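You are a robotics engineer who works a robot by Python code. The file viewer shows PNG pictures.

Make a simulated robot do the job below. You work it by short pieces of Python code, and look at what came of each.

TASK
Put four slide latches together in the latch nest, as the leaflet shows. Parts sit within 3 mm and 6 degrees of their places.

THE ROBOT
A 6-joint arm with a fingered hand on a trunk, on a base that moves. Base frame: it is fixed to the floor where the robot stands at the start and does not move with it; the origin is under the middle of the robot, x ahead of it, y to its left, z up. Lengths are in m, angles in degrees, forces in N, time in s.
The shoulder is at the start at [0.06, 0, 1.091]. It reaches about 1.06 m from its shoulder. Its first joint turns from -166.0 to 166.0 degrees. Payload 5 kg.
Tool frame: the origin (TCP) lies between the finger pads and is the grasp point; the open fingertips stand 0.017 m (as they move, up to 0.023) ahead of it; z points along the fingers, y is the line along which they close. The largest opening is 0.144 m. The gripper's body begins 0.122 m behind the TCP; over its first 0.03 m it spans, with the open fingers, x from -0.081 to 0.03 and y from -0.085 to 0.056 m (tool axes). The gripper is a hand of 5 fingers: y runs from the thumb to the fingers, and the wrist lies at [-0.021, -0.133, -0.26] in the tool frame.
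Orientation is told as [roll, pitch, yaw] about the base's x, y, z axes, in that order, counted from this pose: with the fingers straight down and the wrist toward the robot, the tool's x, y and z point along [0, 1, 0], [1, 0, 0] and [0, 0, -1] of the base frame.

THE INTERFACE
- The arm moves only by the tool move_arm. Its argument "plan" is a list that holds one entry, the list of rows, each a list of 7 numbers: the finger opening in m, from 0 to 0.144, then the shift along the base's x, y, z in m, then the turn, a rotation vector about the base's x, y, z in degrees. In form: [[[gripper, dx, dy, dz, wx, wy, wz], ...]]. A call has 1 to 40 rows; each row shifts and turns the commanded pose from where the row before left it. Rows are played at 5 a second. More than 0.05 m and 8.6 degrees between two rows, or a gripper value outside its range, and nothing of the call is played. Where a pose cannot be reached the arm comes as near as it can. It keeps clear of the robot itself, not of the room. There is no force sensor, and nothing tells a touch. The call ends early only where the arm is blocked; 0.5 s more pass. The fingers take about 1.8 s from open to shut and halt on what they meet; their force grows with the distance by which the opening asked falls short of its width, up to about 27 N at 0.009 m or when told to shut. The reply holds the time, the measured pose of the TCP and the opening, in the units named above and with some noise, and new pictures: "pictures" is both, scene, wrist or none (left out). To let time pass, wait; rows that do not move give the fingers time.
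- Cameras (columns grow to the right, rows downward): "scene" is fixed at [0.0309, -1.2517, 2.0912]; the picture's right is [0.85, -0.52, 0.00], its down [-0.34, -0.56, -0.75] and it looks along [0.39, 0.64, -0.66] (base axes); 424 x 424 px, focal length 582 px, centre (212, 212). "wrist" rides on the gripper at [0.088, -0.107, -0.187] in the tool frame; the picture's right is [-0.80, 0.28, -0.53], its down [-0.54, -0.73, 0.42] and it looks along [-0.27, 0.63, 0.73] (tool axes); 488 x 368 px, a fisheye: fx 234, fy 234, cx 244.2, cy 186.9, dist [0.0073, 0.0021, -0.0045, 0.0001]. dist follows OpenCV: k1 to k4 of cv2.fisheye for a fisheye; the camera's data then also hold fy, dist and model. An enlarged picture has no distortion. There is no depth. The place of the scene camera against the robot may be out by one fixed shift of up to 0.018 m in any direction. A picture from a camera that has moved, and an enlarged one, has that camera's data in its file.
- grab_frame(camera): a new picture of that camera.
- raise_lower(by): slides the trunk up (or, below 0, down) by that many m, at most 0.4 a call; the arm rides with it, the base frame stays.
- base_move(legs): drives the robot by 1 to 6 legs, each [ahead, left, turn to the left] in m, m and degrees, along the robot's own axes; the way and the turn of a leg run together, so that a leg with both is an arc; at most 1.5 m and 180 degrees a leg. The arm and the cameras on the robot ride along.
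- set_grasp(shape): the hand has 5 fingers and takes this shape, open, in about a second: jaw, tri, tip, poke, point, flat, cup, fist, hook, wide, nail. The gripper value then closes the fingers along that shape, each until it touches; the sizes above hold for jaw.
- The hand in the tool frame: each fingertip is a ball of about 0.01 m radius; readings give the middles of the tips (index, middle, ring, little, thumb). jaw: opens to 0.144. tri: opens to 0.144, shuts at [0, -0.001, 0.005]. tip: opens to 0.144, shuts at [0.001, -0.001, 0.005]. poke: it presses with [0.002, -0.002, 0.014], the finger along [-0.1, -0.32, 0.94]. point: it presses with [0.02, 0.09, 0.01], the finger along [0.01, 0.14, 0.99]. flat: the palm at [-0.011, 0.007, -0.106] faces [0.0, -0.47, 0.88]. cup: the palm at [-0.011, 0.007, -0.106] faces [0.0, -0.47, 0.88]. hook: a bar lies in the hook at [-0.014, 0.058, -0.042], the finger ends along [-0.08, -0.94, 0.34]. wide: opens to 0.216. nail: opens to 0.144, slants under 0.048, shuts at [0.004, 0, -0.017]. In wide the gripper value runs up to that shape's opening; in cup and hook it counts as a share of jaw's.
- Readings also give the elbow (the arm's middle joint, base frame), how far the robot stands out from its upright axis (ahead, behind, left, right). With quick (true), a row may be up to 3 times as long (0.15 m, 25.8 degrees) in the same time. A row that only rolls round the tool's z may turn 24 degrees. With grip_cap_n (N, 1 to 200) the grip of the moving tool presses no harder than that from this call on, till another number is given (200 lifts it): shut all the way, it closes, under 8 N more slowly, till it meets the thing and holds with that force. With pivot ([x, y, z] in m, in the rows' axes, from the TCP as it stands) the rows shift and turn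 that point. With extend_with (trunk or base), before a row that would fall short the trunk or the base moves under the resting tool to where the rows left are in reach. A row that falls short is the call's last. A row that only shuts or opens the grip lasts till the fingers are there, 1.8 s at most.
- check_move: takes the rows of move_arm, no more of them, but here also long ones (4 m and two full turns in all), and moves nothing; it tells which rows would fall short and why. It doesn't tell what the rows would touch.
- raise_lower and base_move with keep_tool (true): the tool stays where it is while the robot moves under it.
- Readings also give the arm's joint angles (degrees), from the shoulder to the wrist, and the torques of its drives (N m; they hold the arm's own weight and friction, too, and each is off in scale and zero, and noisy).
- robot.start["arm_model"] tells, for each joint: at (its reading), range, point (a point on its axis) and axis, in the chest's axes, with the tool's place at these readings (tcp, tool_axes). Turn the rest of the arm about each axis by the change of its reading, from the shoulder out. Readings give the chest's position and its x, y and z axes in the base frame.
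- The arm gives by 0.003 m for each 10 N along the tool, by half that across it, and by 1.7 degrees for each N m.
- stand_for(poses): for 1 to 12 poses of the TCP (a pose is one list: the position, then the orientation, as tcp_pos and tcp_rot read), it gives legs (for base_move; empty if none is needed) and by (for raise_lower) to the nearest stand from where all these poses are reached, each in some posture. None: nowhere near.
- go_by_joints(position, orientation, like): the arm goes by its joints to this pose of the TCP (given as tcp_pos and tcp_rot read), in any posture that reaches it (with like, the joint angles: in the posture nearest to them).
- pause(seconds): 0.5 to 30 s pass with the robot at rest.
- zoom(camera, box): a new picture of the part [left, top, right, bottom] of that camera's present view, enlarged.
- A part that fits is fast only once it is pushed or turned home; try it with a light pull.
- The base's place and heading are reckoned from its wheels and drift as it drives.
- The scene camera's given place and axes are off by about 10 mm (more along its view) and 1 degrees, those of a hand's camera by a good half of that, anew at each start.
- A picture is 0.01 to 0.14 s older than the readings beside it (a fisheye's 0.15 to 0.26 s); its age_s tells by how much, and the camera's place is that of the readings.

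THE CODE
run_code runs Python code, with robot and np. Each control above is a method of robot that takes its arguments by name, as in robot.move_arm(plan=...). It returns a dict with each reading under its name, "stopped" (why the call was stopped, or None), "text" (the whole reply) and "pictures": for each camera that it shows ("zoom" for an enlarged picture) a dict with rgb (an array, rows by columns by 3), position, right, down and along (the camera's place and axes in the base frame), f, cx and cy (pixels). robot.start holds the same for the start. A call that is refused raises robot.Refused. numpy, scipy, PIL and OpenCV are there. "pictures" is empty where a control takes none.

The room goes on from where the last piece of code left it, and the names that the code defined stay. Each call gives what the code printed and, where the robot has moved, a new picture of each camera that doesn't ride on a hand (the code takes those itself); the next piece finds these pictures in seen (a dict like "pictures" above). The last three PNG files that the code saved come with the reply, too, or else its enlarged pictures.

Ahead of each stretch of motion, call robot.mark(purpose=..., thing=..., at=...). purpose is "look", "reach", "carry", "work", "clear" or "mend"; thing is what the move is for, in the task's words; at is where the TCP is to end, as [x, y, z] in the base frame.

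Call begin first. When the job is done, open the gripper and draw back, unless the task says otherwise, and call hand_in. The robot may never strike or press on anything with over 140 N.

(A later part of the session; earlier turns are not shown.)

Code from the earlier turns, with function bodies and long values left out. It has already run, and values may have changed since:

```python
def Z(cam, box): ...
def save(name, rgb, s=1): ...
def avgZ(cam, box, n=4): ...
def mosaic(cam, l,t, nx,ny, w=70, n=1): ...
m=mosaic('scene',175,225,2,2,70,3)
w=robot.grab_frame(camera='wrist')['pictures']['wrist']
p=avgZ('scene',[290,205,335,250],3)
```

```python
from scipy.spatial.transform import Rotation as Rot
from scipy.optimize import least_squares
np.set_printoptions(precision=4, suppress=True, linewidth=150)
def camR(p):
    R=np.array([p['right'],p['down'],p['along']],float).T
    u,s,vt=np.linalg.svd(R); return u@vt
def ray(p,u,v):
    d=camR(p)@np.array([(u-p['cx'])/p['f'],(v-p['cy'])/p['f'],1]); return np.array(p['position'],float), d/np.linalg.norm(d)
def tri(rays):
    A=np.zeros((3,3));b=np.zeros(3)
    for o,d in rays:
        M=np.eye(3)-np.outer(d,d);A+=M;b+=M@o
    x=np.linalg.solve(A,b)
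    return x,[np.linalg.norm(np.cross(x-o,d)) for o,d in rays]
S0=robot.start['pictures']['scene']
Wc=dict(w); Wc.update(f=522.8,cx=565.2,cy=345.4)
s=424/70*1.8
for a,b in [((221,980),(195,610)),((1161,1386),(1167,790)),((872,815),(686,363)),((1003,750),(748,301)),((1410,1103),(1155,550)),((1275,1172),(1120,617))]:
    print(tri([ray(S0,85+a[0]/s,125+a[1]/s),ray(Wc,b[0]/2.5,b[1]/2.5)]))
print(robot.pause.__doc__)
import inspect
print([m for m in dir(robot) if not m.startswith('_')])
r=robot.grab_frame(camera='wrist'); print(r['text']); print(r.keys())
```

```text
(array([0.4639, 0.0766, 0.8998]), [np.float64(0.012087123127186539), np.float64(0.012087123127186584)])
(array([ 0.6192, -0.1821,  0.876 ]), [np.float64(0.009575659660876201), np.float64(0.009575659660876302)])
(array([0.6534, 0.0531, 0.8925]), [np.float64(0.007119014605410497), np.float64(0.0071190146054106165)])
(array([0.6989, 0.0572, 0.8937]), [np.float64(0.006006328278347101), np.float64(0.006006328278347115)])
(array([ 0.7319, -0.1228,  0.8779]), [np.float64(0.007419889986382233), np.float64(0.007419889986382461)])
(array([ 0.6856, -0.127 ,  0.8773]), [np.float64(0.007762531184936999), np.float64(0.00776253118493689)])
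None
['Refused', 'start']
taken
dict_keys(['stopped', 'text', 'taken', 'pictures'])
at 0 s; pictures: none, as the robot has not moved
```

```python
lib = r'''
import numpy as np, cv2, pickle
from PIL import Image, ImageDraw
from scipy.spatial.transform import Rotation as Rot
from scipy.optimize import least_squares
from scipy.ndimage import map_coordinates, gaussian_filter
def rv(v): return Rot.from_rotvec(np.asarray(v,float)).as_matrix()
def Rz(deg): return rv([0,0,np.radians(deg)])
def nomR(p):
    R=np.array([p['right'],p['down'],p['along']],float).T
    u,s,vt=np.linalg.svd(R); return u@vt
def campose(p,cal):
    if 'Rn' not in p: p['Rn']=nomR(p)
    c=cal[p['cam']]; Rn=p['Rn']
    t=np.asarray(p['position'],float)+Rn@c[:3]; R=Rn@rv(c[3:6])
    k=('stop',p.get('stop'))
    if p['cam']=='wrist' and k in cal:
        d=cal[k]; t=t+d[:3]; R=rv(d[3:6])@R
    return R,t
def proj(p,X,cal):
    R,t=campose(p,cal); Y=(np.atleast_2d(X)-t)@R
    return np.c_[p['f']*Y[:,0]/Y[:,2]+p['cx'],p['f']*Y[:,1]/Y[:,2]+p['cy']]
def pray(p,u,v,cal):
    R,t=campose(p,cal); d=R@np.array([(u-p['cx'])/p['f'],(v-p['cy'])/p['f'],1.]); return t,d/np.linalg.norm(d)
def onz(p,u,v,z,cal):
    o,d=pray(p,u,v,cal); return o+d*(z-o[2])/d[2]
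def projfull(p,X,cal):
    R,t=campose(p,cal); Y=(np.atleast_2d(X)-t)@R
    if p['cam']=='scene': return np.c_[p['f']*Y[:,0]/Y[:,2]+p['cx'],p['f']*Y[:,1]/Y[:,2]+p['cy']]
    r=np.hypot(Y[:,0],Y[:,1]); th=np.arctan2(r,Y[:,2]); k=p['dist']
    td=th*(1+k[0]*th**2+k[1]*th**4+k[2]*th**6+k[3]*th**8)
    return np.c_[p['f']*td*Y[:,0]/r+p['cx'],p['f']*td*Y[:,1]/r+p['cy']]
def boxv(x0,x1,y0,y1,z0,z1):
    return np.array([[x0,y0,z0],[x1,y0,z0],[x1,y1,z0],[x0,y1,z0],[x0,y0,z1],[x1,y0,z1],[x1,y1,z1],[x0,y1,z1]],float)
BF=[(0,3,2,1),(4,5,6,7),(0,1,5,4),(1,2,6,5),(2,3,7,6),(3,0,4,7)]
TOP=[(4,5),(5,6),(6,7),(7,4)]; BOT=[(0,1),(1,2),(2,3),(3,0)]; VER=[(0,4),(1,5),(2,6),(3,7)]
def planes(V):
    P=[]
    for f in BF:
        n=np.cross(V[f[2]]-V[f[0]],V[f[3]]-V[f[1]]); l=np.linalg.norm(n)
        if l<1e-12: continue
        n=n/l; P.append(np.r_[n,n@V[f[0]]])
    return np.array(P)
def occluded(X,o,solids,eps=1.5e-4):
    D=o-X; occ=np.zeros(len(X),bool)
    for V in solids:
        P=planes(V); num=(P[:,3]-eps)[None,:]-X@P[:,:3].T; den=D@P[:,:3].T
        with np.errstate(divide='ignore',invalid='ignore'): t=num/den
        tin=np.max(np.where(den<0,t,0),1); tout=np.min(np.where(den>0,t,1),1)
        occ|=(tin<tout)&(tout>0)
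    return occ
def prep(p):
    if 'g' not in p:
        g=np.sqrt(p['rgb'].astype(np.float32)+4)*16
        p['g']=[gaussian_filter(g[...,c],0.7) for c in range(3)]
    return p['g']
def search(p,uv,nrm,rng,minstr=3.0):
    g=prep(p); s=np.arange(-rng-1,rng+1.01,0.5); tg=np.c_[-nrm[:,1],nrm[:,0]]
    prof=np.zeros((len(uv),len(s),3))
    for k in (-2,-1,0,1,2):
        q=uv[:,None,:]+s[None,:,None]*nrm[:,None,:]+k*tg[:,None,:]-0.5
        for c in range(3): prof[...,c]+=map_coordinates(g[c],[q[...,1],q[...,0]],order=1,mode='nearest')/5
    d=np.linalg.norm(prof[:,2:]-prof[:,:-2],axis=2)/np.sqrt(3); s=s[1:-1]
    pk=(d[:,1:-1]>=d[:,:-2])&(d[:,1:-1]>=d[:,2:])
    sc=np.where(pk,d[:,1:-1]*np.exp(-0.5*(s[1:-1]/(rng*0.8))**2),0)
    i=np.argmax(sc,1)+1; r=np.arange(len(uv))
    a,b,c=d[r,i-1],d[r,i],d[r,i+1]
    off=s[i]+0.5*np.clip(0.5*(a-c)/np.minimum(a-2*b+c,-1e-6),-.5,.5)
    return off,b,(sc.max(1)>0)&(b>minstr)
def samples(p,E,solids,cal,step=4,endpx=3):
    R,t=campose(p,cal); H,W=p['rgb'].shape[:2]
    A=proj(p,E[:,0],cal);B=proj(p,E[:,1],cal); L=np.linalg.norm(B-A,axis=1)
    ii=[];tt=[]
    front=((E[:,0]-t)@R[:,2]>0.02)&((E[:,1]-t)@R[:,2]>0.02)
    for i in np.nonzero(front&(L>2*endpx+1)&(L<6000))[0]:
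        n=max(1,int((L[i]-2*endpx)/step)); ts=(endpx+(np.arange(n)+.5)*(L[i]-2*endpx)/n)/L[i]
        ii+= [i]*n; tt+=list(ts)
    ii=np.array(ii,int);tt=np.array(tt)
    if len(ii)==0: return ii,tt,np.zeros((0,2)),np.zeros((0,2))
    X=E[ii,0]*(1-tt[:,None])+E[ii,1]*tt[:,None]; uv=proj(p,X,cal)
    ok=(uv[:,0]>5)&(uv[:,0]<W-5)&(uv[:,1]>5)&(uv[:,1]<H-5)
    ii,tt,X,uv=ii[ok],tt[ok],X[ok],uv[ok]
    if len(ii):
        ok=~occluded(X,t,solids)
        if 'mask' in p: ok&=~p['mask'][uv[:,1].astype(int),uv[:,0].astype(int)]
        ii,tt,uv=ii[ok],tt[ok],uv[ok]
    d=(B-A)[ii]/L[ii,None]
    return ii,tt,uv,np.c_[-d[:,1],d[:,0]]
def measure(p,E,solids,cal,rng,step=4,minstr=3.0):
    ii,tt,uv,n=samples(p,E,solids,cal,step)
    if len(ii)==0: return dict(p=p,ii=ii,tt=tt,q=uv,n=n,w=tt,ntot=0)
    off,st,ok=search(p,uv,n,rng,minstr)
    return dict(p=p,ii=ii[ok],tt=tt[ok],q=(uv+off[:,None]*n)[ok],n=n[ok],w=np.clip(st[ok]/12,0.3,1),ntot=len(ii))
def resid(m,E,cal):
    if len(m['ii'])==0: return np.zeros(0)
    X=E[m['ii'],0]*(1-m['tt'][:,None])+E[m['ii'],1]*m['tt'][:,None]
    return np.sum((proj(m['p'],X,cal)-m['q'])*m['n'],1)*m['w']
def overlay(p,E,solids,cal,s=2,gamma=1.0,col=(0,255,0),crop=None):
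    rgb=(255*(p['rgb']/255.)**gamma).astype(np.uint8)
    im=cv2.resize(rgb,None,fx=s,fy=s,interpolation=cv2.INTER_CUBIC)
    if E is not None:
        ii,tt,uv,n=samples(p,E,solids,cal,step=max(1,4/s),endpx=0.3)
        for u,v in uv*s: im[int(v),int(u)]=col; im[int(v),int(u)-1]=col if s>2 else im[int(v),int(u)-1]
    return im
def tile(ims,nx=2):
    h=max(i.shape[0] for i in ims);w=max(i.shape[1] for i in ims); ny=-(-len(ims)//nx)
    o=np.zeros((h*ny,w*nx,3),np.uint8)
    for k,i in enumerate(ims): o[(k//nx)*h:(k//nx)*h+i.shape[0],(k%nx)*w:(k%nx)*w+i.shape[1]]=i
    return o
'''
open('lib.py','w').write(lib); exec(lib)
cal={'scene':np.zeros(6),'wrist':np.zeros(6)}
STOP=0
def shot(cam,box,n=2):
    p=avgZ(cam,box,n); p['cam']=cam; p['stop']=STOP; return p
S0=dict(S0); S0['cam']='scene'
P0={}
P0['w1']=shot('wrist',[62,108,142,188]);P0['w2']=shot('wrist',[125,140,205,220]);P0['w3']=shot('wrist',[125,85,205,165])
P0['s1']=shot('scene',[100,180,170,250]);P0['s2']=shot('scene',[128,208,198,278]);P0['s3']=shot('scene',[155,180,225,250])
save('a.png',tile([overlay(P0[k],None,[],cal,2) for k in ('w1','w2')]))
save('b.png',tile([overlay(P0[k],None,[],cal,2) for k in ('s1','s2')]))
```

```text
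at 0 s; pictures: a.png, b.png
```

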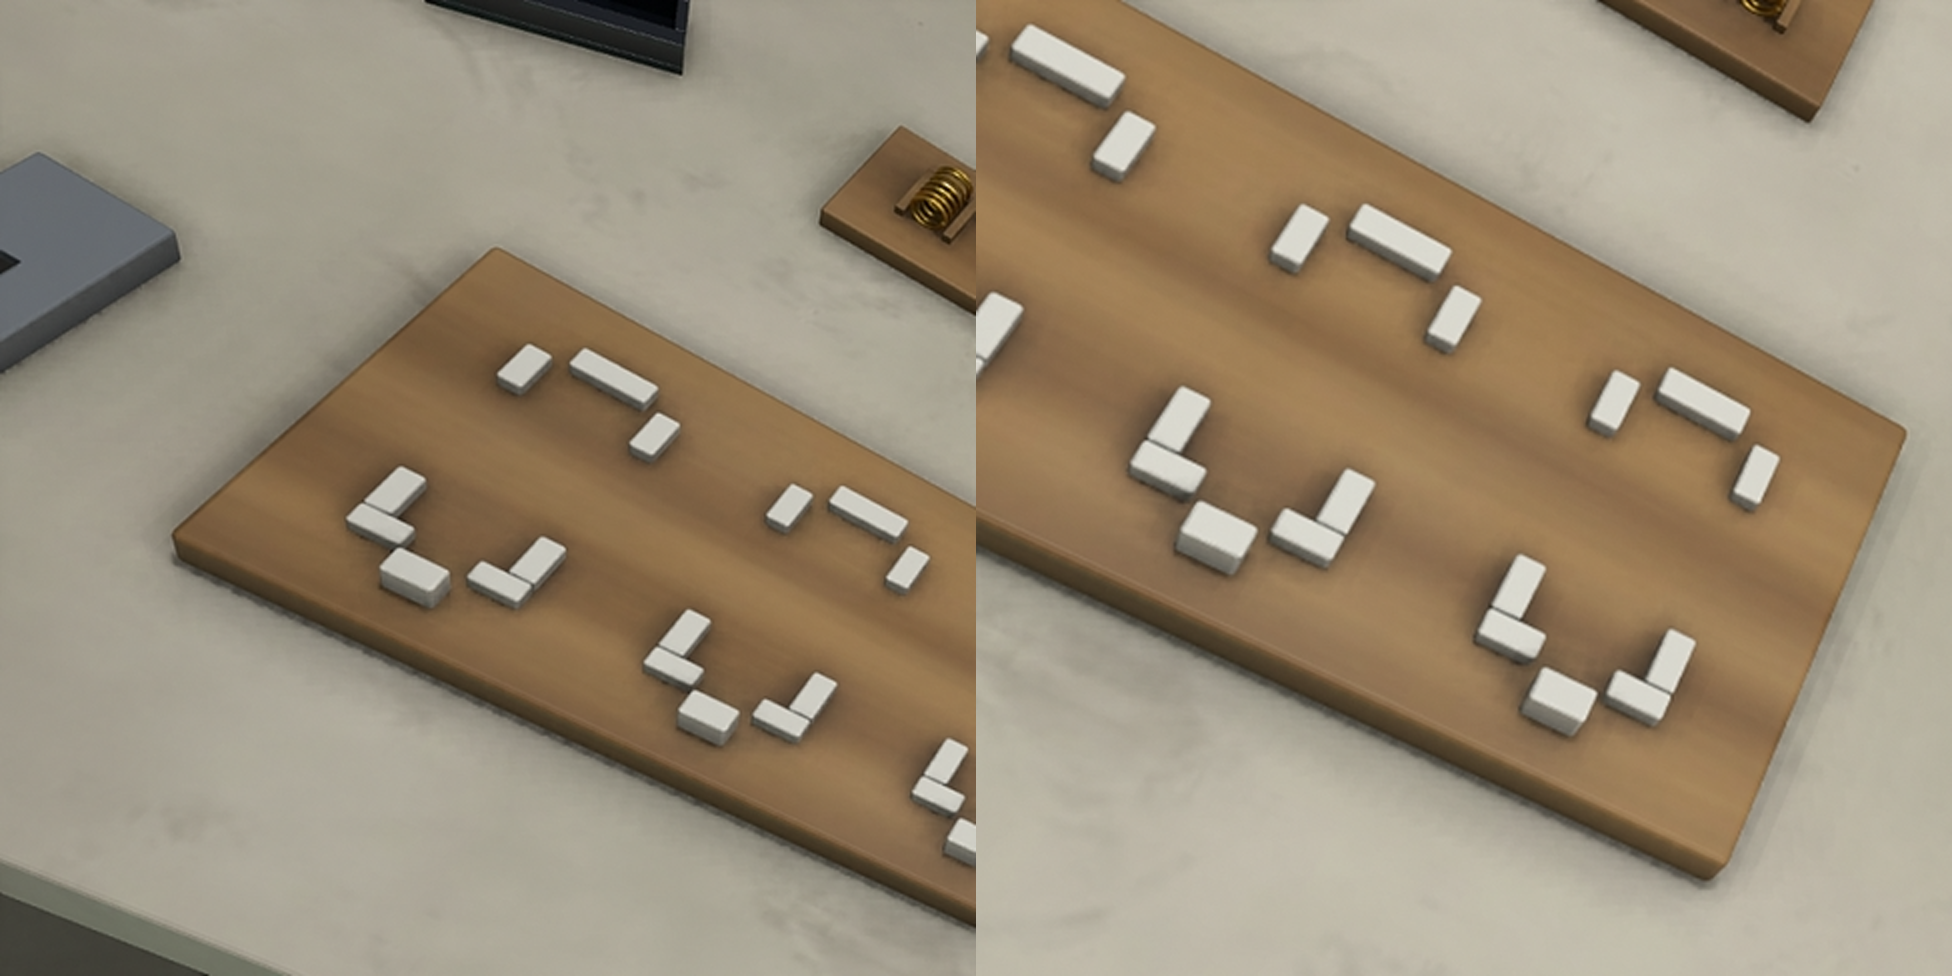

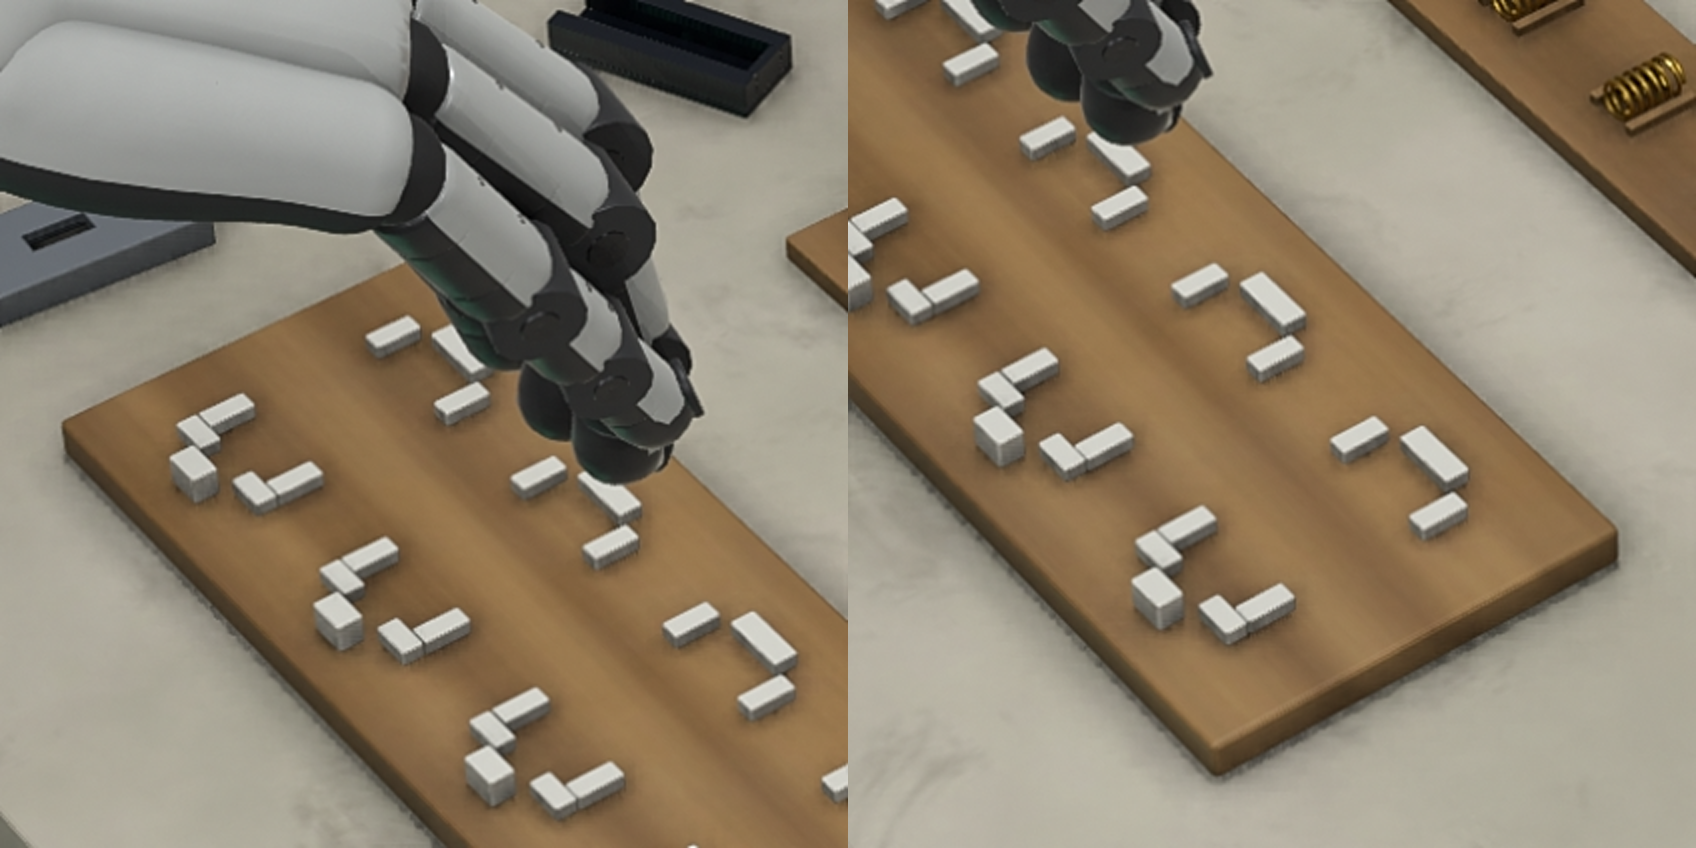

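```python
obs=[]
def add(k,off,d):
    for name,(u,v) in d.items(): obs.append((P0[k],name,(u-off)/2,v/2))
add('w1',0,{(0,'RL'):(524,365),(0,'R'):(614,375),(0,'RR'):(654,434),(0,'FL'):(395,487),(0,'FR'):(538,560),(0,'S'):(414,569),('b','NL'):(173,535),('b','FL'):(497,247),
 (1,'RL'):(790,504),(1,'R'):(868,510),(1,'RR'):(908,566),(1,'FL'):(685,631),(1,'FR'):(814,694),(1,'S'):(708,710),(0,'GL'):(380,522),(0,'GR'):(499,581)})
add('w2',976,{(2,'RL'):(1300,234),(2,'R'):(1400,238),(2,'RR'):(1454,315),(2,'FL'):(1179,418),(2,'FR'):(1346,500),(2,'S'):(1217,530),(3,'RL'):(1614,399),(3,'R'):(1704,400),(3,'RR'):(1755,474),(3,'FL'):(1519,586),(3,'FR'):(1672,660),(3,'S'):(1560,696),('b','FR'):(1908,433),('b','NR'):(1718,868),(2,'GL'):(1168,465),(2,'GR'):(1307,533)})
add('s1',0,{(0,'RL'):(393,332),(0,'RR'):(462,399),(0,'FL'):(227,409),(0,'FR'):(295,478),(0,'S'):(193,463),('b','NL'):(63,425),(1,'RL'):(538,472),(1,'RR'):(611,542),(1,'FL'):(370,552),(1,'FR'):(442,625),(1,'S'):(338,608)})
add('s2',848,{(2,'RL'):(1200,280),(2,'R'):(1273,297),(2,'RR'):(1275,353),(2,'FL'):(1030,365),(2,'FR'):(1104,440),(2,'S'):(998,424),(3,'RL'):(1359,434),(3,'R'):(1434,452),(3,'RR'):(1438,511),(3,'FL'):(1188,523),(3,'FR'):(1266,602),(3,'S'):(1157,585),('b','FR'):(1617,533),('b','NR'):(1215,748)})
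def npt(x,name):
    X,Y,Zb,yaw,P,su,sv,ru,st,h,hs,bu0,bu1,bv,gu,gv=x[12:]
    i,k=name
    if i=='b': q=[bu0 if k[0]=='N' else bu1, bv if k[1]=='L' else -bv,0]
    else:
        q={'RL':[su,sv,h],'RR':[su,-sv,h],'FL':[-su,sv,h],'FR':[-su,-sv,h],'R':[ru,0,h],'S':[st,0,hs],'GL':[gu,gv,h],'GR':[gu,-gv,h]}[k]; q=np.array(q)+[0,(1.5-i)*P,0]
    return np.array([X,Y,Zb])+Rz(yaw)@q
def f(x):
    c={'scene':x[:6],'wrist':x[6:12]}
    r=[(proj(p,npt(x,n),c)[0]-[u,v])/0.7 for p,n,u,v in obs]
    return np.r_[np.ravel(r),x[:3]/0.012,x[3:6]/0.012,x[6:9]/0.004,x[9:12]/0.006]
x0=np.r_[np.zeros(12),0.55,-0.06,0.88,8,0.06,0.025,0.015,0.035,-0.045,0.004,0.008,-0.055,0.055,0.14,-0.035,0.012]
sol=least_squares(f,x0,x_scale='jac'); x=sol.x
print(x[:6],x[6:12]);print(x[12:]); print(np.std(sol.fun[:-12])*0.7)
cal={'scene':x[:6].copy(),'wrist':x[6:12].copy()}
```

```text
[ 0.0002  0.0045  0.0005  0.0015  0.0147 -0.0007] [ 0.0001 -0.0004 -0.0003 -0.0073 -0.0069 -0.0052]
[ 0.567  -0.0382  0.8505  6.0906  0.0708  0.0256  0.017   0.0366 -0.0458  0.0065  0.0107 -0.0599  0.06    0.1509 -0.036   0.0139]
0.38193244707298035
at 0 s; pictures: none, as the robot has not moved
```

```python
zt=0.840
def mo(u,v,l,t): return l+u/10.903,t+v/10.903
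def pz(u,v,l,t,h): return onz(S0,*mo(u,v,l,t),zt+h,cal)
A=(85,125);B=(175,225)
rough={}
def addr(n,a,b,o,h):
    a=pz(*a,*o,h);b=pz(*b,*o,h);d=b-a
    rough[n]=((a+b)/2,np.degrees(np.arctan2(d[1],d[0]))); print(n,rough[n],np.linalg.norm(d))
addr('H1',(470,445),(668,456),A,0.014);addr('H2',(676,594),(857,651),A,0.014)
addr('H3',(811,942),(1072,937),B,0.014);addr('H4',(1186,806),(1439,798),B,0.014)
addr('B1',(830,105),(935,135),A,0.011);addr('B2',(878,283),(801,343),A,0.011);addr('B3',(955,160),(979,256),B,0.011);addr('B4',(603,1072),(434,1062),B,0.011)
addr('C1',(1206,372),(1404,327),A,0.011);addr('C2',(121,846),(335,780),A,0.011);addr('C3',(377,291),(630,261),B,0.011)
addr('K1',(269,366),(340,354),A,0.012);addr('K2',(292,882),(334,818),B,0.012);addr('K3',(734,1295),(835,1301),B,0.012)
print('K4',onz(S0,346,254,zt+0.012,cal))
w['cam']='wrist'
print('C4',onz(dict(Wc,cam='wrist'),996/2.5,63/2.5,zt+0.011,cal))
print('leaflet',onz(S0,228,189,zt,cal),onz(S0,317,259,zt,cal),onz(S0,360,232,zt,cal))
print('table',[onz(S0,*q,zt,cal) for q in [(224,387),(416,253),(195,99)]])
for q in [(985,805),(1082,893),(1185,982),(1289,1075)]: print('spring',pz(*q,*A,0.014))
am=robot.start['arm_model']
JI=[0,1,3,4,5,6]
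AX=np.array(am['axis'])[JI];PT=np.array(am['point'])[JI];Q0=np.array(am['at'])[JI];RG=np.array(am['range'])[JI]
AX/=np.linalg.norm(AX,axis=1)[:,None]
CH=np.array([0.0005,0,1.091])
def fk(q,full=False):
    R=np.eye(3);t=np.zeros(3);pts=[]
    for i in range(6):
        pts.append(R@PT[i]+t+CH)
        Ri=rv(AX[i]*np.radians(q[i]-Q0[i])); t=R@(PT[i]-Ri@PT[i])+t; R=R@Ri
    out=(R@np.array(am['tcp'])+t+CH, R@np.array(am['tool_axes']).T)
    return out+(np.array(pts),) if full else out
RD=np.array([[0,1,0],[1,0,0],[0,0,-1.]]).T
def Rtool(rpy): return Rot.from_euler('xyz',rpy,degrees=True).as_matrix()@RD
def ik(p,R,q0,lim=True):
    def f(q):
        a,b=fk(q); return np.r_[(a-p)*1000,Rot.from_matrix(b@R.T).as_rotvec()*300]
    s=least_squares(f,np.clip(q0,RG[:,0]+.1,RG[:,1]-.1),bounds=(RG[:,0],RG[:,1]),max_nfev=40)
    return s.x,np.linalg.norm(s.fun)
print(fk(Q0))
```

```text
H1 (array([0.6935, 0.2821, 0.854 ]), np.float64(-36.5002906475331)) 0.06472425733855663
H2 (array([0.7059, 0.1694, 0.854 ]), np.float64(-57.56878014729086)) 0.06507944845358711
H3 (array([ 0.6873, -0.4771,  0.854 ]), np.float64(-30.146187305858042)) 0.06477276792913433
H4 (array([ 0.7932, -0.4902,  0.854 ]), np.float64(-29.180809228678324)) 0.06444878654216682
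B1 (array([0.8739, 0.4017, 0.851 ]), np.float64(-57.69881343326189)) 0.04165573422387837
B2 (array([0.8066, 0.308 , 0.851 ]), np.float64(-156.04368165773354)) 0.04189484351924195
B3 (array([ 0.8467, -0.2675,  0.851 ]), np.float64(-115.83605284364812)) 0.03845410027209438
B4 (array([ 0.5781, -0.4534,  0.851 ]), np.float64(144.21399857600832)) 0.04113974753026092
C1 (array([0.9287, 0.2097, 0.851 ]), np.float64(-10.066649878916897)) 0.07054826566046946
C2 (array([0.5253, 0.1747, 0.851 ]), np.float64(-4.174162063551456)) 0.06819599670858882
C3 (array([ 0.7219, -0.2228,  0.851 ]), np.float64(-21.95034268177527)) 0.07090405855682978
K1 (array([0.6425, 0.3745, 0.852 ]), np.float64(-14.61404958335699)) 0.02357209268594549
K2 (array([ 0.5705, -0.37  ,  0.852 ]), np.float64(31.604761402841934)) 0.023208192251369632
K3 (array([ 0.5942, -0.5438,  0.852 ]), np.float64(-35.70169543162572)) 0.023723106781768647
K4 [ 1.0312 -0.4313  0.852 ]
C4 [0.9942 0.1004 0.851 ]
leaflet [0.9076 0.0232 0.84  ] [ 0.9525 -0.3938  0.84  ] [ 1.1446 -0.3727  0.84  ]
table [array([ 0.4808, -0.6113,  0.84  ]), array([ 1.2253, -0.531 ,  0.84  ]), array([1.1179, 0.5967, 0.84  ])]
spring [0.7208 0.0559 0.854 ]
spring [0.7254 0.0052 0.854 ]
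spring [ 0.7312 -0.0452  0.854 ]
spring [ 0.7361 -0.0957  0.854 ]
(array([ 0.3984, -0.2213,  1.1343]), array([[ 0.0001,  1.    ,  0.    ],
       [ 1.    , -0.0001, -0.0001],
       [-0.0001,  0.    , -1.    ]]))
at 0 s; pictures: none, as the robot has not moved
```

```python
def ikall(p,R,n=12,seed=0):
    rs=np.random.RandomState(seed); out=[]
    for k in range(n):
        q0=Q0.copy() if k==0 else np.array([rs.uniform(-60,60),rs.uniform(-20,80),rs.uniform(20,120),rs.uniform(-160,160),rs.uniform(-160,160),rs.uniform(-170,170)])
        q,e=ik(p,R,q0)
        if e<0.5 and not any(np.abs(q-o).max()<2 for o in out): out.append(q)
    return out
import time
t0=time.time()
for yaw in (-84,6,96,186):
    print(yaw); print(np.round(np.array(ikall(np.array([0.567,-0.038,0.87]),Rtool([0,0,yaw]))),0))
print(time.time()-t0)
pts={'N0':(0.556,0.067),'N3':(0.578,-0.144),'H1':(0.69,0.28),'H4':(0.79,-0.49),'B1':(0.874,0.40),'B2':(0.807,0.308),'B3':(0.847,-0.27),'B4':(0.578,-0.453),'C1':(0.93,0.21),'C4':(0.994,0.1),'K4':(1.03,-0.43)}
for n,p in pts.items():
    s=''
    for yaw in range(-180,180,30):
        try:
            r=robot.stand_for(poses=[[p[0],p[1],0.86,0,0,yaw]])
            s+=f" {yaw}:{r.get('legs')},{r.get('by')}"
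        except Exception as e: s+=f' {yaw}:{e}'
    print(n,s)
print(r)
```

```text
-84
[[-11.  23. 114. -64.  67. 107.]
 [-11.  23. 114. 153. -67. -36.]]
6
[[ 11.  10. 132.  78.  12. -97.]
 [ 11.  10. 132. -96. -12.  89.]]
96
[[  17.   34.   97.   12.   84. -156.]
 [  17.   34.   97. -120.  -84.   72.]]
186
[[   0.   43.   80.  -42.  115.  137.]
 [   0.   43.   80. -146. -115.   33.]]
3.6170976161956787
N0  -180:[[0.075, 0.0, 0.0]],0.0 -150:[],0.0 -120:[],0.0 -90:[],0.0 -60:[],0.0 -30:[],0.0 0:[],0.0 30:[],0.0 60:[],0.0 90:[],0.0 120:[],0.0 150:[],0.0
N3  -180:[[0.075, 0.0, 0.0]],0.0 -150:[[0.075, 0.0, 0.0]],0.0 -120:[],0.0 -90:[],0.0 -60:[],0.0 -30:[],0.0 0:[],0.0 30:[],0.0 60:[],0.0 90:[],0.0 120:[[0.075, 0.0, 0.0]],0.0 150:[[0.075, 0.0, 0.0]],0.0
H1  -180:[[0.15, 0.15, 0.0]],0.0 -150:[[0.15, 0.15, 0.0]],0.0 -120:[[0.15, 0.15, 0.0]],0.0 -90:[[0.075, 0.15, 0.0]],0.0 -60:[[0.075, 0.0, 0.0]],0.0 -30:[],0.0 0:[],0.0 30:[],0.0 60:[],0.0 90:[[0.075, 0.0, 0.0]],0.0 120:[[0.15, 0.0, 0.0]],0.0 150:[[0.15, 0.15, 0.0]],0.0
H4  -180:[[0.375, -0.15, 0.0]],-0.2 -150:[[0.225, -0.3, 0.0]],0.0 -120:[[0.225, -0.3, 0.0]],0.0 -90:[[0.15, -0.15, 0.0]],0.0 -60:[[0.15, -0.075, 0.0]],0.0 -30:[[0.075, -0.15, 0.0]],0.0 0:[[0.15, -0.15, 0.0]],0.0 30:[[0.15, -0.225, 0.0]],0.0 60:[[0.15, -0.3, 0.0]],0.0 90:[[0.225, -0.3, 0.0]],0.0 120:[[0.225, -0.3, 0.0]],0.0 150:[[0.45, -0.15, 0.0], [0.0, 0.0, 15.0]],-0.2
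B1  -180:[[0.45, 0.0, 0.0], [0.0, 0.0, 15.0]],-0.2 -150:[[0.45, 0.0, 0.0], [0.0, 0.0, 15.0]],-0.2 -120:[[0.45, 0.0, 0.0], [0.0, 0.0, 15.0]],-0.2 -90:[[0.45, 0.0, 0.0], [0.0, 0.0, 15.0]],-0.2 -60:[[0.45, 0.0, 0.0], [0.0, 0.0, 15.0]],-0.2 -30:[[0.15, 0.15, 0.0]],0.0 0:[[0.15, 0.075, 0.0]],0.0 30:[[0.15, 0.075, 0.0]],0.0 60:[[0.15, 0.15, 0.0]],0.0 90:[[0.3, 0.075, 0.0]],-0.2 120:[[0.45, 0.0, 0.0], [0.0, 0.0, 15.0]],-0.2 150:[[0.45, 0.0, 0.0], [0.0, 0.0, 15.0]],-0.2
B2  -180:[[0.45, 0.0, 0.0], [0.0, 0.0, 15.0]],-0.2 -150:[[0.45, 0.0, 0.0], [0.0, 0.0, 15.0]],-0.2 -120:[[0.45, 0.0, 0.0], [0.0, 0.0, 15.0]],-0.2 -90:[[0.3, 0.075, 0.0]],-0.2 -60:[[0.15, 0.075, 0.0]],0.0 -30:[[0.075, 0.075, 0.0]],0.0 0:[[0.075, 0.0, 0.0]],0.0 30:[[0.075, 0.0, 0.0]],0.0 60:[[0.15, 0.0, 0.0]],0.0 90:[[0.15, 0.15, 0.0]],0.0 120:[[0.3, 0.0, 0.0]],-0.2 150:[[0.375, 0.0, 0.0]],-0.2
B3  -180:[[0.375, -0.075, 0.0]],-0.2 -150:[[0.375, 0.0, 0.0]],-0.2 -120:[[0.3, 0.0, 0.0]],-0.2 -90:[[0.15, -0.075, 0.0]],0.0 -60:[[0.15, 0.0, 0.0]],0.0 -30:[[0.075, -0.075, 0.0]],0.0 0:[[0.075, -0.075, 0.0]],0.0 30:[[0.15, -0.075, 0.0]],0.0 60:[[0.15, -0.225, 0.0]],0.0 90:[[0.225, -0.3, 0.0]],0.0 120:[[0.375, -0.15, 0.0]],-0.2 150:[[0.375, -0.15, 0.0]],-0.2
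B4  -180:[[0.15, -0.075, 0.0]],0.0 -150:[[0.15, 0.0, 0.0]],0.0 -120:[[0.075, 0.0, 0.0]],0.0 -90:[],0.0 -60:[],0.0 -30:[],0.0 0:[],0.0 30:[[0.075, -0.075, 0.0]],0.0 60:[[0.075, -0.15, 0.0]],0.0 90:[[0.15, -0.15, 0.0]],0.0 120:[[0.15, -0.15, 0.0]],0.0 150:[[0.15, -0.15, 0.0]],0.0
C1  -180:[[0.45, 0.0, 0.0], [0.0, 0.0, 15.0]],-0.2 -150:[[0.45, 0.0, 0.0], [0.0, 0.0, 15.0]],-0.2 -120:[[0.45, 0.0, 0.0], [0.0, 0.0, 15.0]],-0.2 -90:[[0.375, 0.0, 0.0]],-0.2 -60:[[0.3, 0.075, 0.0]],-0.2 -30:[[0.15, 0.15, 0.0]],0.0 0:[[0.15, 0.075, 0.0]],0.0 30:[[0.15, 0.075, 0.0]],0.0 60:[[0.3, 0.0, 0.0]],-0.2 90:[[0.375, 0.0, 0.0]],-0.2 120:[[0.375, 0.0, 0.0]],-0.2 150:[[0.45, 0.0, 0.0], [0.0, 0.0, 15.0]],-0.2
C4  -180:[[0.45, 0.0, 0.0], [0.0, 0.0, 15.0]],-0.2 -150:[[0.45, 0.0, 0.0], [0.0, 0.0, 15.0]],-0.2 -120:[[0.45, 0.0, 0.0], [0.0, 0.0, 15.0]],-0.2 -90:[[0.375, 0.0, 0.0]],-0.2 -60:[[0.3, 0.075, 0.0]],-0.2 -30:[[0.3, 0.0, 0.0]],-0.2 0:[[0.225, 0.075, 0.0]],-0.2 30:[[0.3, 0.0, 0.0]],-0.2 60:[[0.375, 0.0, 0.0]],-0.2 90:[[0.375, 0.0, 0.0]],-0.2 120:[[0.45, 0.0, 0.0], [0.0, 0.0, 15.0]],-0.2 150:[[0.45, 0.0, 0.0], [0.0, 0.0, 15.0]],-0.2
K4  -180:[[0.75, -0.9, 0.0]],0.0 -150:[[0.825, -0.9, 0.0]],0.0 -120:[[0.45, -0.15, 0.0], [0.0, 0.0, 15.0]],-0.2 -90:[[0.45, -0.075, 0.0], [0.0, 0.0, 15.0]],-0.2 -60:[[0.375, -0.075, 0.0]],-0.2 -30:[[0.225, -0.3, 0.0]],0.0 0:[[0.225, -0.3, 0.0]],0.0 30:[[0.45, -0.15, 0.0], [0.0, 0.0, 15.0]],-0.2 60:[[0.45, -0.9, 0.0]],0.0 90:[[0.525, -0.9, 0.0]],0.0 120:[[0.6, -0.9, 0.0]],0.0 150:[[0.675, -0.9, 0.0]],0.0
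{'stopped': None, 'text': 'legs: [[0.675, -0.9, 0.0]]\nby: 0.0', 'legs': [[0.675, -0.9, 0.0]], 'by': 0.0, 'pictures': {}}
at 0 s; pictures: scene
```

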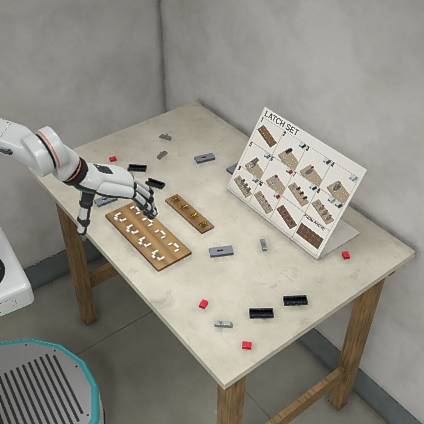

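```python
pa=shot('scene',[0,200,224,424],1); pb=shot('wrist',[0,130,220,350],1)
pc=shot('scene',[200,240,384,424],1); pd=shot('wrist',[160,230,440,368],1)
save('a.png',tile([overlay(q,None,[],cal,2,0.7) for q in (pa,pb,pc,pd)]))
for q in (pa,pb,pc,pd): print(q['f'],q['cx'],q['cy'])
```

```text
1102.5 401.3 22.7
190.9 409.3 78.4
1342.2 27.7 -64.5
186.0 88.9 88.9
at 0 s; pictures: a.png
```

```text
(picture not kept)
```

```python
k=1952/1932/2
def T2(a,b): return tri([pray(pa,a[0]*k,a[1]*k,cal),pray(pb,(b[0]-966)*k,b[1]*k,cal)])
print('platform top corner',T2((100,318),(1305,552)),'bottom',T2((124,378),(1356,512)))
print('left leg foot',T2((331,470),(1331,220)), onz(pa,331*k,470*k,0,cal))
print('right leg foot',onz(pb,(1675-966)*k,332*k,0,cal), 'far right',onz(pc,632*k,(1745-966)*k,0,cal))
print('base screw',T2((329,805),(1494,401)),T2((286,624),(1406,339)),T2((205,564),(1321,339)))
print('bag',onz(pd,(1220-966)*k,(1400-966)*k,0.1,cal),onz(pd,(1262-966)*k,(1540-966)*k,0.0,cal))
# reach radius (TCP z=0.86..0.95) against hand yaw relative to the bearing
def maxr(rel,z,tilt=0):
    q=np.array([0,30,100,0,0,0.]); best=0
    sols=ikall(np.array([0.56,0,z]),Rtool([0,0,rel]),8)
    out=[]
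    for q in sols:
        r=0.5
        while r<1.1:
            q2,e=ik(np.array([0.06+r+0.01,0,z]),Rtool([0,0,rel]),q)
            if e>0.5: break
            q=q2;r+=0.01
        r2=0.5;q=sols[len(out)]
        while r2>0.1:
            q2,e=ik(np.array([0.06+r2-0.01,0,z]),Rtool([0,0,rel]),q)
            if e>0.5: break
            q=q2;r2-=0.01
        out.append((round(r2,2),round(r,2),np.round(sols[len(out)][3:]).tolist()))
    return out
for rel in range(-180,180,30): print(rel,maxr(rel,0.88))
```

```text
platform top corner (array([ 0.1747, -0.0973,  0.8969]), [np.float64(0.0007537255522618095), np.float64(0.0007537255522617907)]) bottom (array([ 0.1796, -0.1027,  0.8328]), [np.float64(0.0007038991812777325), np.float64(0.0007038991812777295)])
left leg foot (array([ 0.4356,  0.4009, -0.0029]), [np.float64(0.00441955093366376), np.float64(0.004419550933663763)]) [0.4394 0.3976 0.    ]
right leg foot [ 0.5396 -0.5101  0.    ] far right [ 1.1102 -0.5033  0.    ]
base screw (array([ 0.2381, -0.1524,  0.2489]), [np.float64(0.0009312763520743026), np.float64(0.0009312763520742942)]) (array([0.2782, 0.0504, 0.2476]), [np.float64(0.001209500297647163), np.float64(0.001209500297647165)]) (array([0.2351, 0.1572, 0.2502]), [np.float64(0.001710277111777354), np.float64(0.0017102771117773348)])
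bag [ 0.5213 -1.2192  0.1   ] [ 0.1991 -1.5833  0.    ]
-180 [(0.16, 0.62, [-38.0, 116.0, 143.0]), (0.16, 0.62, [-140.0, -116.0, 40.0])]
-150 [(0.18, 0.65, [-48.0, 110.0, 127.0]), (0.31, 0.65, [-158.0, -110.0, 17.0])]
-120 [(0.22, 0.7, [-55.0, 95.0, 116.0])]
-90 [(0.29, 0.77, [-61.0, 75.0, 109.0]), (0.29, 0.6, [161.0, -75.0, -29.0])]
-60 [(0.36, 0.84, [-69.0, 52.0, 102.0]), (0.36, 0.82, [139.0, -52.0, -50.0])]
-30 [(0.42, 0.89, [-78.0, 26.0, 94.0]), (0.42, 0.85, [116.0, -26.0, -73.0])]
0 [(0.43, 0.9, [54.0, 3.0, -58.0]), (0.43, 0.6, [-124.0, -3.0, 123.0])]
30 [(0.39, 0.86, [59.0, 30.0, -108.0]), (0.39, 0.86, [-105.0, -30.0, 87.0])]
60 [(0.32, 0.8, [38.0, 55.0, -129.0]), (0.32, 0.8, [-113.0, -55.0, 80.0])]
90 [(0.24, 0.73, [18.0, 77.0, -149.0]), (0.24, 0.73, [-118.0, -77.0, 75.0])]
120 [(0.43, 0.65, [-2.0, 97.0, -171.0]), (0.19, 0.67, [-123.0, -97.0, 68.0])]
150 [(0.17, 0.63, [-21.0, 111.0, 165.0]), (0.17, 0.63, [-129.0, -111.0, 57.0])]
at 0 s; pictures: none, as the robot has not moved
```

```python
def full(cam):
    p=robot.grab_frame(camera=cam)['pictures'][cam]; p=dict(p); p['cam']=cam; p['stop']=STOP; return p
FW=full('wrist')
def look(cam,X,half=None,n=2,wpx=None):
    F=FW if cam=='wrist' else S0
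    u,v=projfull(F,np.array(X,float),cal)[0]
    if wpx is None:
        d=np.linalg.norm(np.array(X)-F['position']); wpx=max(2*half/d*F['f'],80 if cam=='wrist' else 70)
    H,W=F['rgb'].shape[:2]; wpx=min(wpx,H-1)
    l=int(np.clip(u-wpx/2,0,W-wpx)); t=int(np.clip(v-wpx/2,0,H-wpx))
    return shot(cam,[l,t,l+int(wpx),t+int(wpx)],n)
rough['K4']=(np.array([1.0312,-0.4313,0.852]),0);rough['C4']=(np.array([0.9942,0.1004,0.851]),30)
ims=[]
for cam,nm in [('scene','H3'),('scene','B4'),('scene','C3'),('scene','K3'),('scene','K4'),('scene','C4'),('wrist','H2'),('wrist','C2'),('wrist','C4')]:
    p=look(cam,rough[nm][0],wpx=32 if cam=='scene' else 40,n=4); ims.append(cv2.resize(overlay(p,None,[],cal,1,0.6),(640,640),interpolation=cv2.INTER_CUBIC))
save('a.png',tile(ims,3))
ims=[]
for cam,X in [('scene',[0.7361,-0.0957,0.854]),('wrist',[0.7361,-0.0957,0.854]),('wrist',rough['B3'][0]),('wrist',rough['C3'][0])]:
    p=look(cam,X,wpx=20 if cam=='scene' else 28,n=4); ims.append(cv2.resize(overlay(p,None,[],cal,1,0.7),(640,640),interpolation=cv2.INTER_CUBIC))
save('b.png',tile(ims,2))
```

```text
at 0 s; pictures: a.png, b.png
```

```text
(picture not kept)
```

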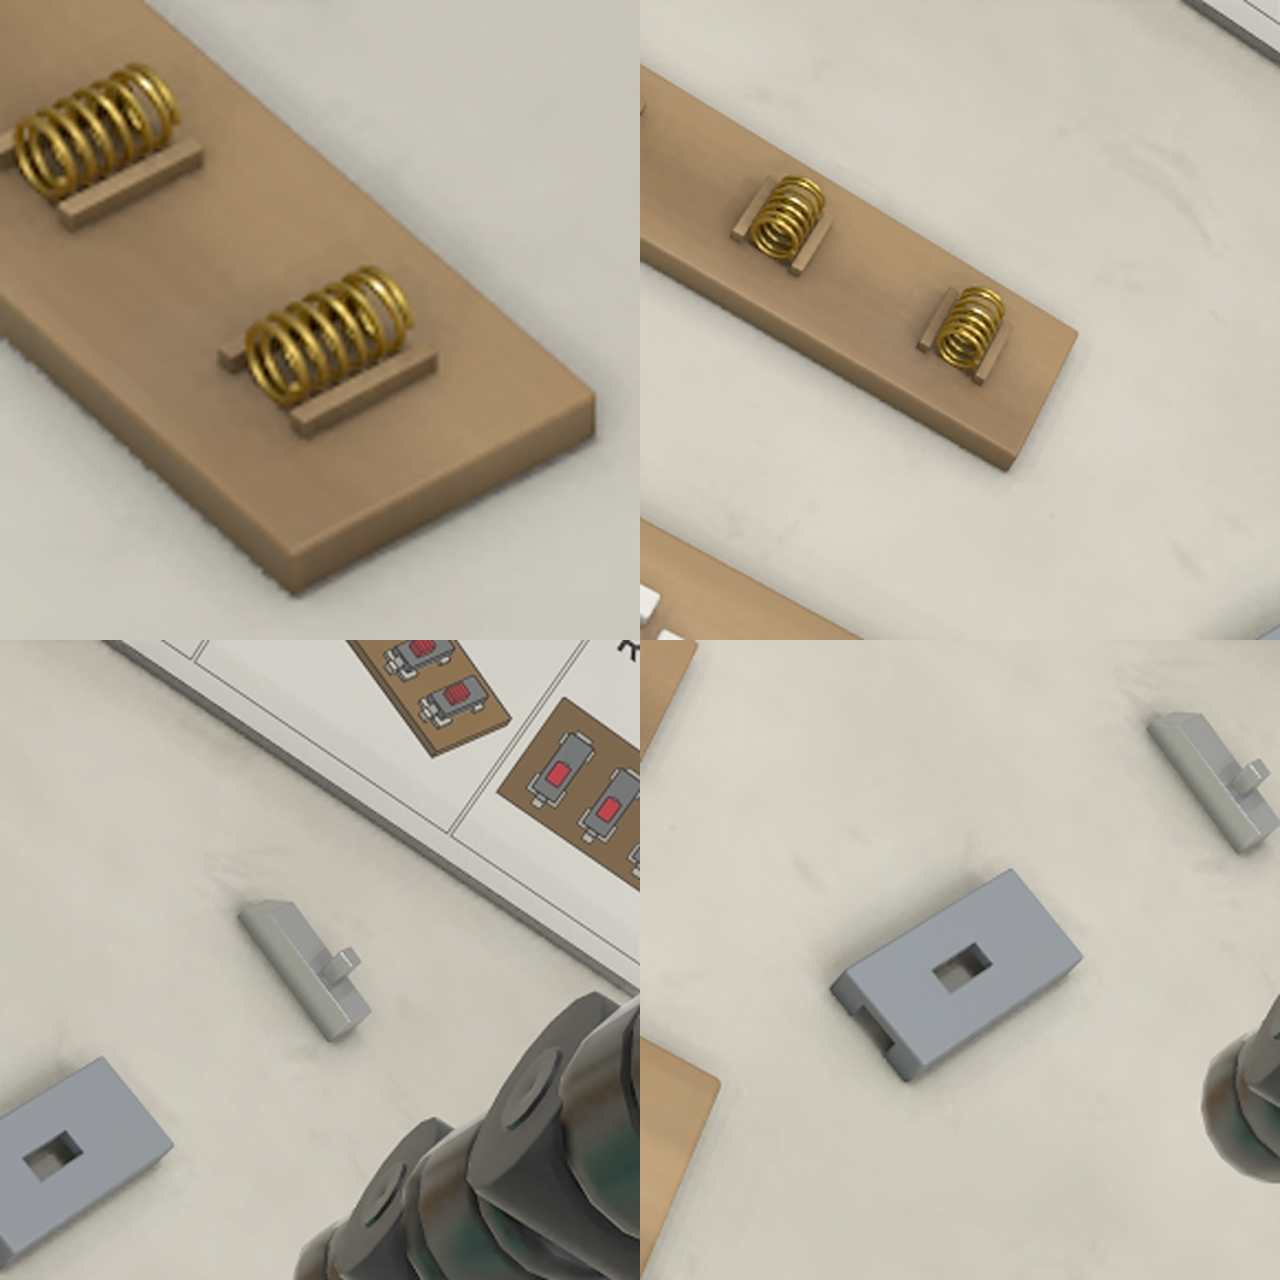

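```python
lib2=r'''
def ed(V,idx): return [[V[a],V[b]] for a,b in idx]
def poly(pts,closed=True):
    pts=[np.array(p,float) for p in pts]; n=len(pts)
    return [[pts[i],pts[(i+1)%n]] for i in range(n if closed else n-1)]
def m_H(D):
    l,w,h,c,t,e=D['H']; l/=2;w/=2;c/=2
    S=[boxv(-l,l,-w,w,0,t),boxv(-l,l,c,w,0,h),boxv(-l,l,-w,-c,0,h),boxv(l-e,l,-w,w,0,h)]
    E=poly([(-l,-w,h),(l,-w,h),(l,w,h),(-l,w,h),(-l,c,h),(l-e,c,h),(l-e,-c,h),(-l,-c,h)])
    V=boxv(-l,l,-w,w,0,h); E+=ed(V,BOT+VER)+poly([(-l,c,h),(-l,c,t),(-l,-c,t),(-l,-c,h)],False)
    return np.array(E),S
def m_B(D):
    l,w,h,b,n,px,pw,ph=D['B']; l/=2;w/=2;pw/=2
    V=boxv(-l,l,-w,w,0,h); V[4,0]=V[7,0]=-l+b; V[0,2]=V[3,2]=0
    V2=V.copy(); V2[[0,1,2,3],2]=n; V1=boxv(-l,l,-w,w,0,n); P=boxv(px-pw,px+pw,-pw,pw,h,ph)
    E=ed(V2,TOP+[(0,4),(3,7),(0,3)])+ed(V,BOT+[(1,5),(2,6)])+ed(P,TOP+VER)
    V3=V2.copy(); V3[[0,1,2,3],2]=0; V3[[0,3],0]=-l-n*b/(h-n)*0
    return np.array(E),[V2,V1,P,boxv(-l+b,l,-w,w,0,h)]
def m_C(D):
    l,w,h,s0,s1,sw,nw,nh=D['C']; l/=2;w/=2;sw/=2;nw/=2
    V=boxv(-l,l,-w,w,0,h)
    E=ed(V,TOP+VER+BOT[:3])+poly([(s0,-sw,h),(s1,-sw,h),(s1,sw,h),(s0,sw,h)])+poly([(-l,-w,0),(-l,-nw,0),(-l,-nw,nh),(-l,nw,nh),(-l,nw,0),(-l,w,0)],False)
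    return np.array(E),[V]
def m_K(D):
    l,w,h=D['K']; V=boxv(-l/2,l/2,-w/2,w/2,0,h)
    return np.array(ed(V,TOP+VER+BOT)),[V]
def m_N(D):
    P,bl,bw,bt,h,hs=D['N']; s0,s1,v0,v1,r0,r1,rw,g0,g1,gv0,gv1,t0,t1,tw=D['Nb']
    V=boxv(-bl/2,bl/2,-bw/2,bw/2,-bt,0); S=[V]; E=ed(V,TOP+VER+BOT)
    for i in range(4):
        o=np.array([0,(1.5-i)*P,0])
        for b in [boxv(s0,s1,v0,v1,0,h),boxv(s0,s1,-v1,-v0,0,h),boxv(-s1,-s0,v0,v1,0,h),boxv(-s1,-s0,-v1,-v0,0,h),boxv(r0,r1,-rw,rw,0,h),boxv(g0,g1,gv0,gv1,0,h),boxv(g0,g1,-gv1,-gv0,0,h),boxv(t0,t1,-tw,tw,0,hs)]:
            S.append(b+o); E+=ed(b+o,TOP+VER+BOT)
    return np.array(E),S
def m_T(D):
    l,w,h=D['T']; V=boxv(-l/2,l/2,-w/2,w/2,0,h)
    return np.array(ed(V,TOP+VER+BOT)),[V]
MOD={'H':m_H,'B':m_B,'C':m_C,'K':m_K,'N':m_N,'T':m_T}
def place(ES,R,t):
    E,S=ES; return E@R.T+t,[s@R.T+t for s in S]
def flat(name,D):
    x,y,a=D['@'+name]; z=D['zt'][0]+(D['N'][3] if name=='N' else 0)
    return place(MOD[name[0]](D),Rz(a),np.array([x,y,z]))
def fitall(D,free,pairs,rngs=(8,5,3),prior=None,geo=None,verbose=True,step=4):
    """pairs: (picture,name); free: keys of D or (key,indices)"""
    geo=geo or flat
    fr=[(k,np.arange(len(D[k]))) if not (isinstance(k,tuple) and isinstance(k[1],(list,np.ndarray))) else (k[0],np.array(k[1])) for k in free]
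    D={k:np.array(v,float) for k,v in D.items()}
    def unpack(x):
        G=dict(D);i=0
        for k,ix in fr:
            G[k]=G[k].copy();G[k][ix]=x[i:i+len(ix)];i+=len(ix)
        return G
    x=np.concatenate([D[k][ix] for k,ix in fr]); x00=x.copy()
    names=list({n for p,n in pairs})
    for rng in rngs:
        G=unpack(x); geom={n:geo(n,G) for n in names}
        ms=[(measure(p,geom[n][0],geom[n][1]+p.get('occ',[]),G,rng,step),n) for p,n in pairs]
        def f(x):
            G=unpack(x); geom={n:geo(n,G)[0] for n in names}
            r=np.concatenate([resid(m,geom[n],G) for m,n in ms])
            r=np.sign(r)*np.sqrt(np.log1p((r/(rng*0.2))**2))*(rng*0.2)
            return np.r_[r,prior(G) if prior else [],(x-x00)*0.01]
        s=least_squares(f,x,x_scale='jac',max_nfev=8,diff_step=None); x=s.x
    G=unpack(x)
    if verbose:
        geom={n:geo(n,G)[0] for n in names}
        print(' '.join(f"{n}/{m['p']['cam'][0]}:{len(m['ii'])}/{m['ntot']}:{np.median(np.abs(resid(m,geom[n],G))) if len(m['ii']) else 0:.2f}" for m,n in ms))
    return G
'''
open('lib2.py','w').write(lib2); exec(lib2)
D=dict(scene=cal['scene'],wrist=cal['wrist'],zt=[0.8405],
 H=[0.0645,0.024,0.0135,0.012,0.003,0.003],B=[0.046,0.011,0.0105,0.007,0.002,0.008,0.005,0.022],C=[0.07,0.03,0.011,-0.014,0.003,0.007,0.013,0.008],K=[0.0235,0.018,0.011],
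 N=[0.0708,0.12,0.302,0.010,0.0055,0.0107],Nb=[0.0185,0.0325,0.014,0.020,0.0336,0.0396,0.011,-0.039,-0.033,0.007,0.020,-0.050,-0.042,0.006],T=[0.05,0.21,0.008])
D['@N']=[0.567,-0.0382,6.09]; D['@T']=[0.7285,-0.02,5.8]
for n,(c,a) in rough.items():
    c=np.array(c)
    if n[0]=='B': c=c-Rz(a)@[0.0035,0,0]
    D['@'+n]=[c[0],c[1],a]
D['@K4'][2]=-118; D['@C4']=[0.994,0.097,197]
D={k:np.array(v,float) for k,v in D.items()}
Sp={n:look('scene',[*D['@'+n][:2],0.846],wpx=70,n=3) for n in rough}
Wp={n:look('wrist',[*D['@'+n][:2],0.846],wpx=70,n=3) for n in ['H1','H2','B1','B2','B3','C1','C2','C3','C4','K1','K2']}
def cropov(p,n,D,size=400,geo=None,gamma=0.7,marg=14):
    E,S=(geo or flat)(n,D); uv=proj(p,E.reshape(-1,3),D); c=(uv.max(0)+uv.min(0))/2; h=max(uv.max(0)-uv.min(0))/2+marg
    s=size/2/h; q=dict(p); M=np.array([[s,0,size/2-s*c[0]+(s-1)/2],[0,s,size/2-s*c[1]+(s-1)/2]])
    q['rgb']=cv2.warpAffine(p['rgb'],M,(size,size),flags=cv2.INTER_CUBIC); q['f']=p['f']*s;q['cx']=(p['cx']-c[0])*s+size/2;q['cy']=(p['cy']-c[1])*s+size/2; q.pop('mask',None)
    return overlay(q,E,S,D,1,gamma)
save('a.png',tile([cropov(Sp[n],n,D,380) for n in Sp],4))
```

```text
at 0 s; pictures: a.png
```

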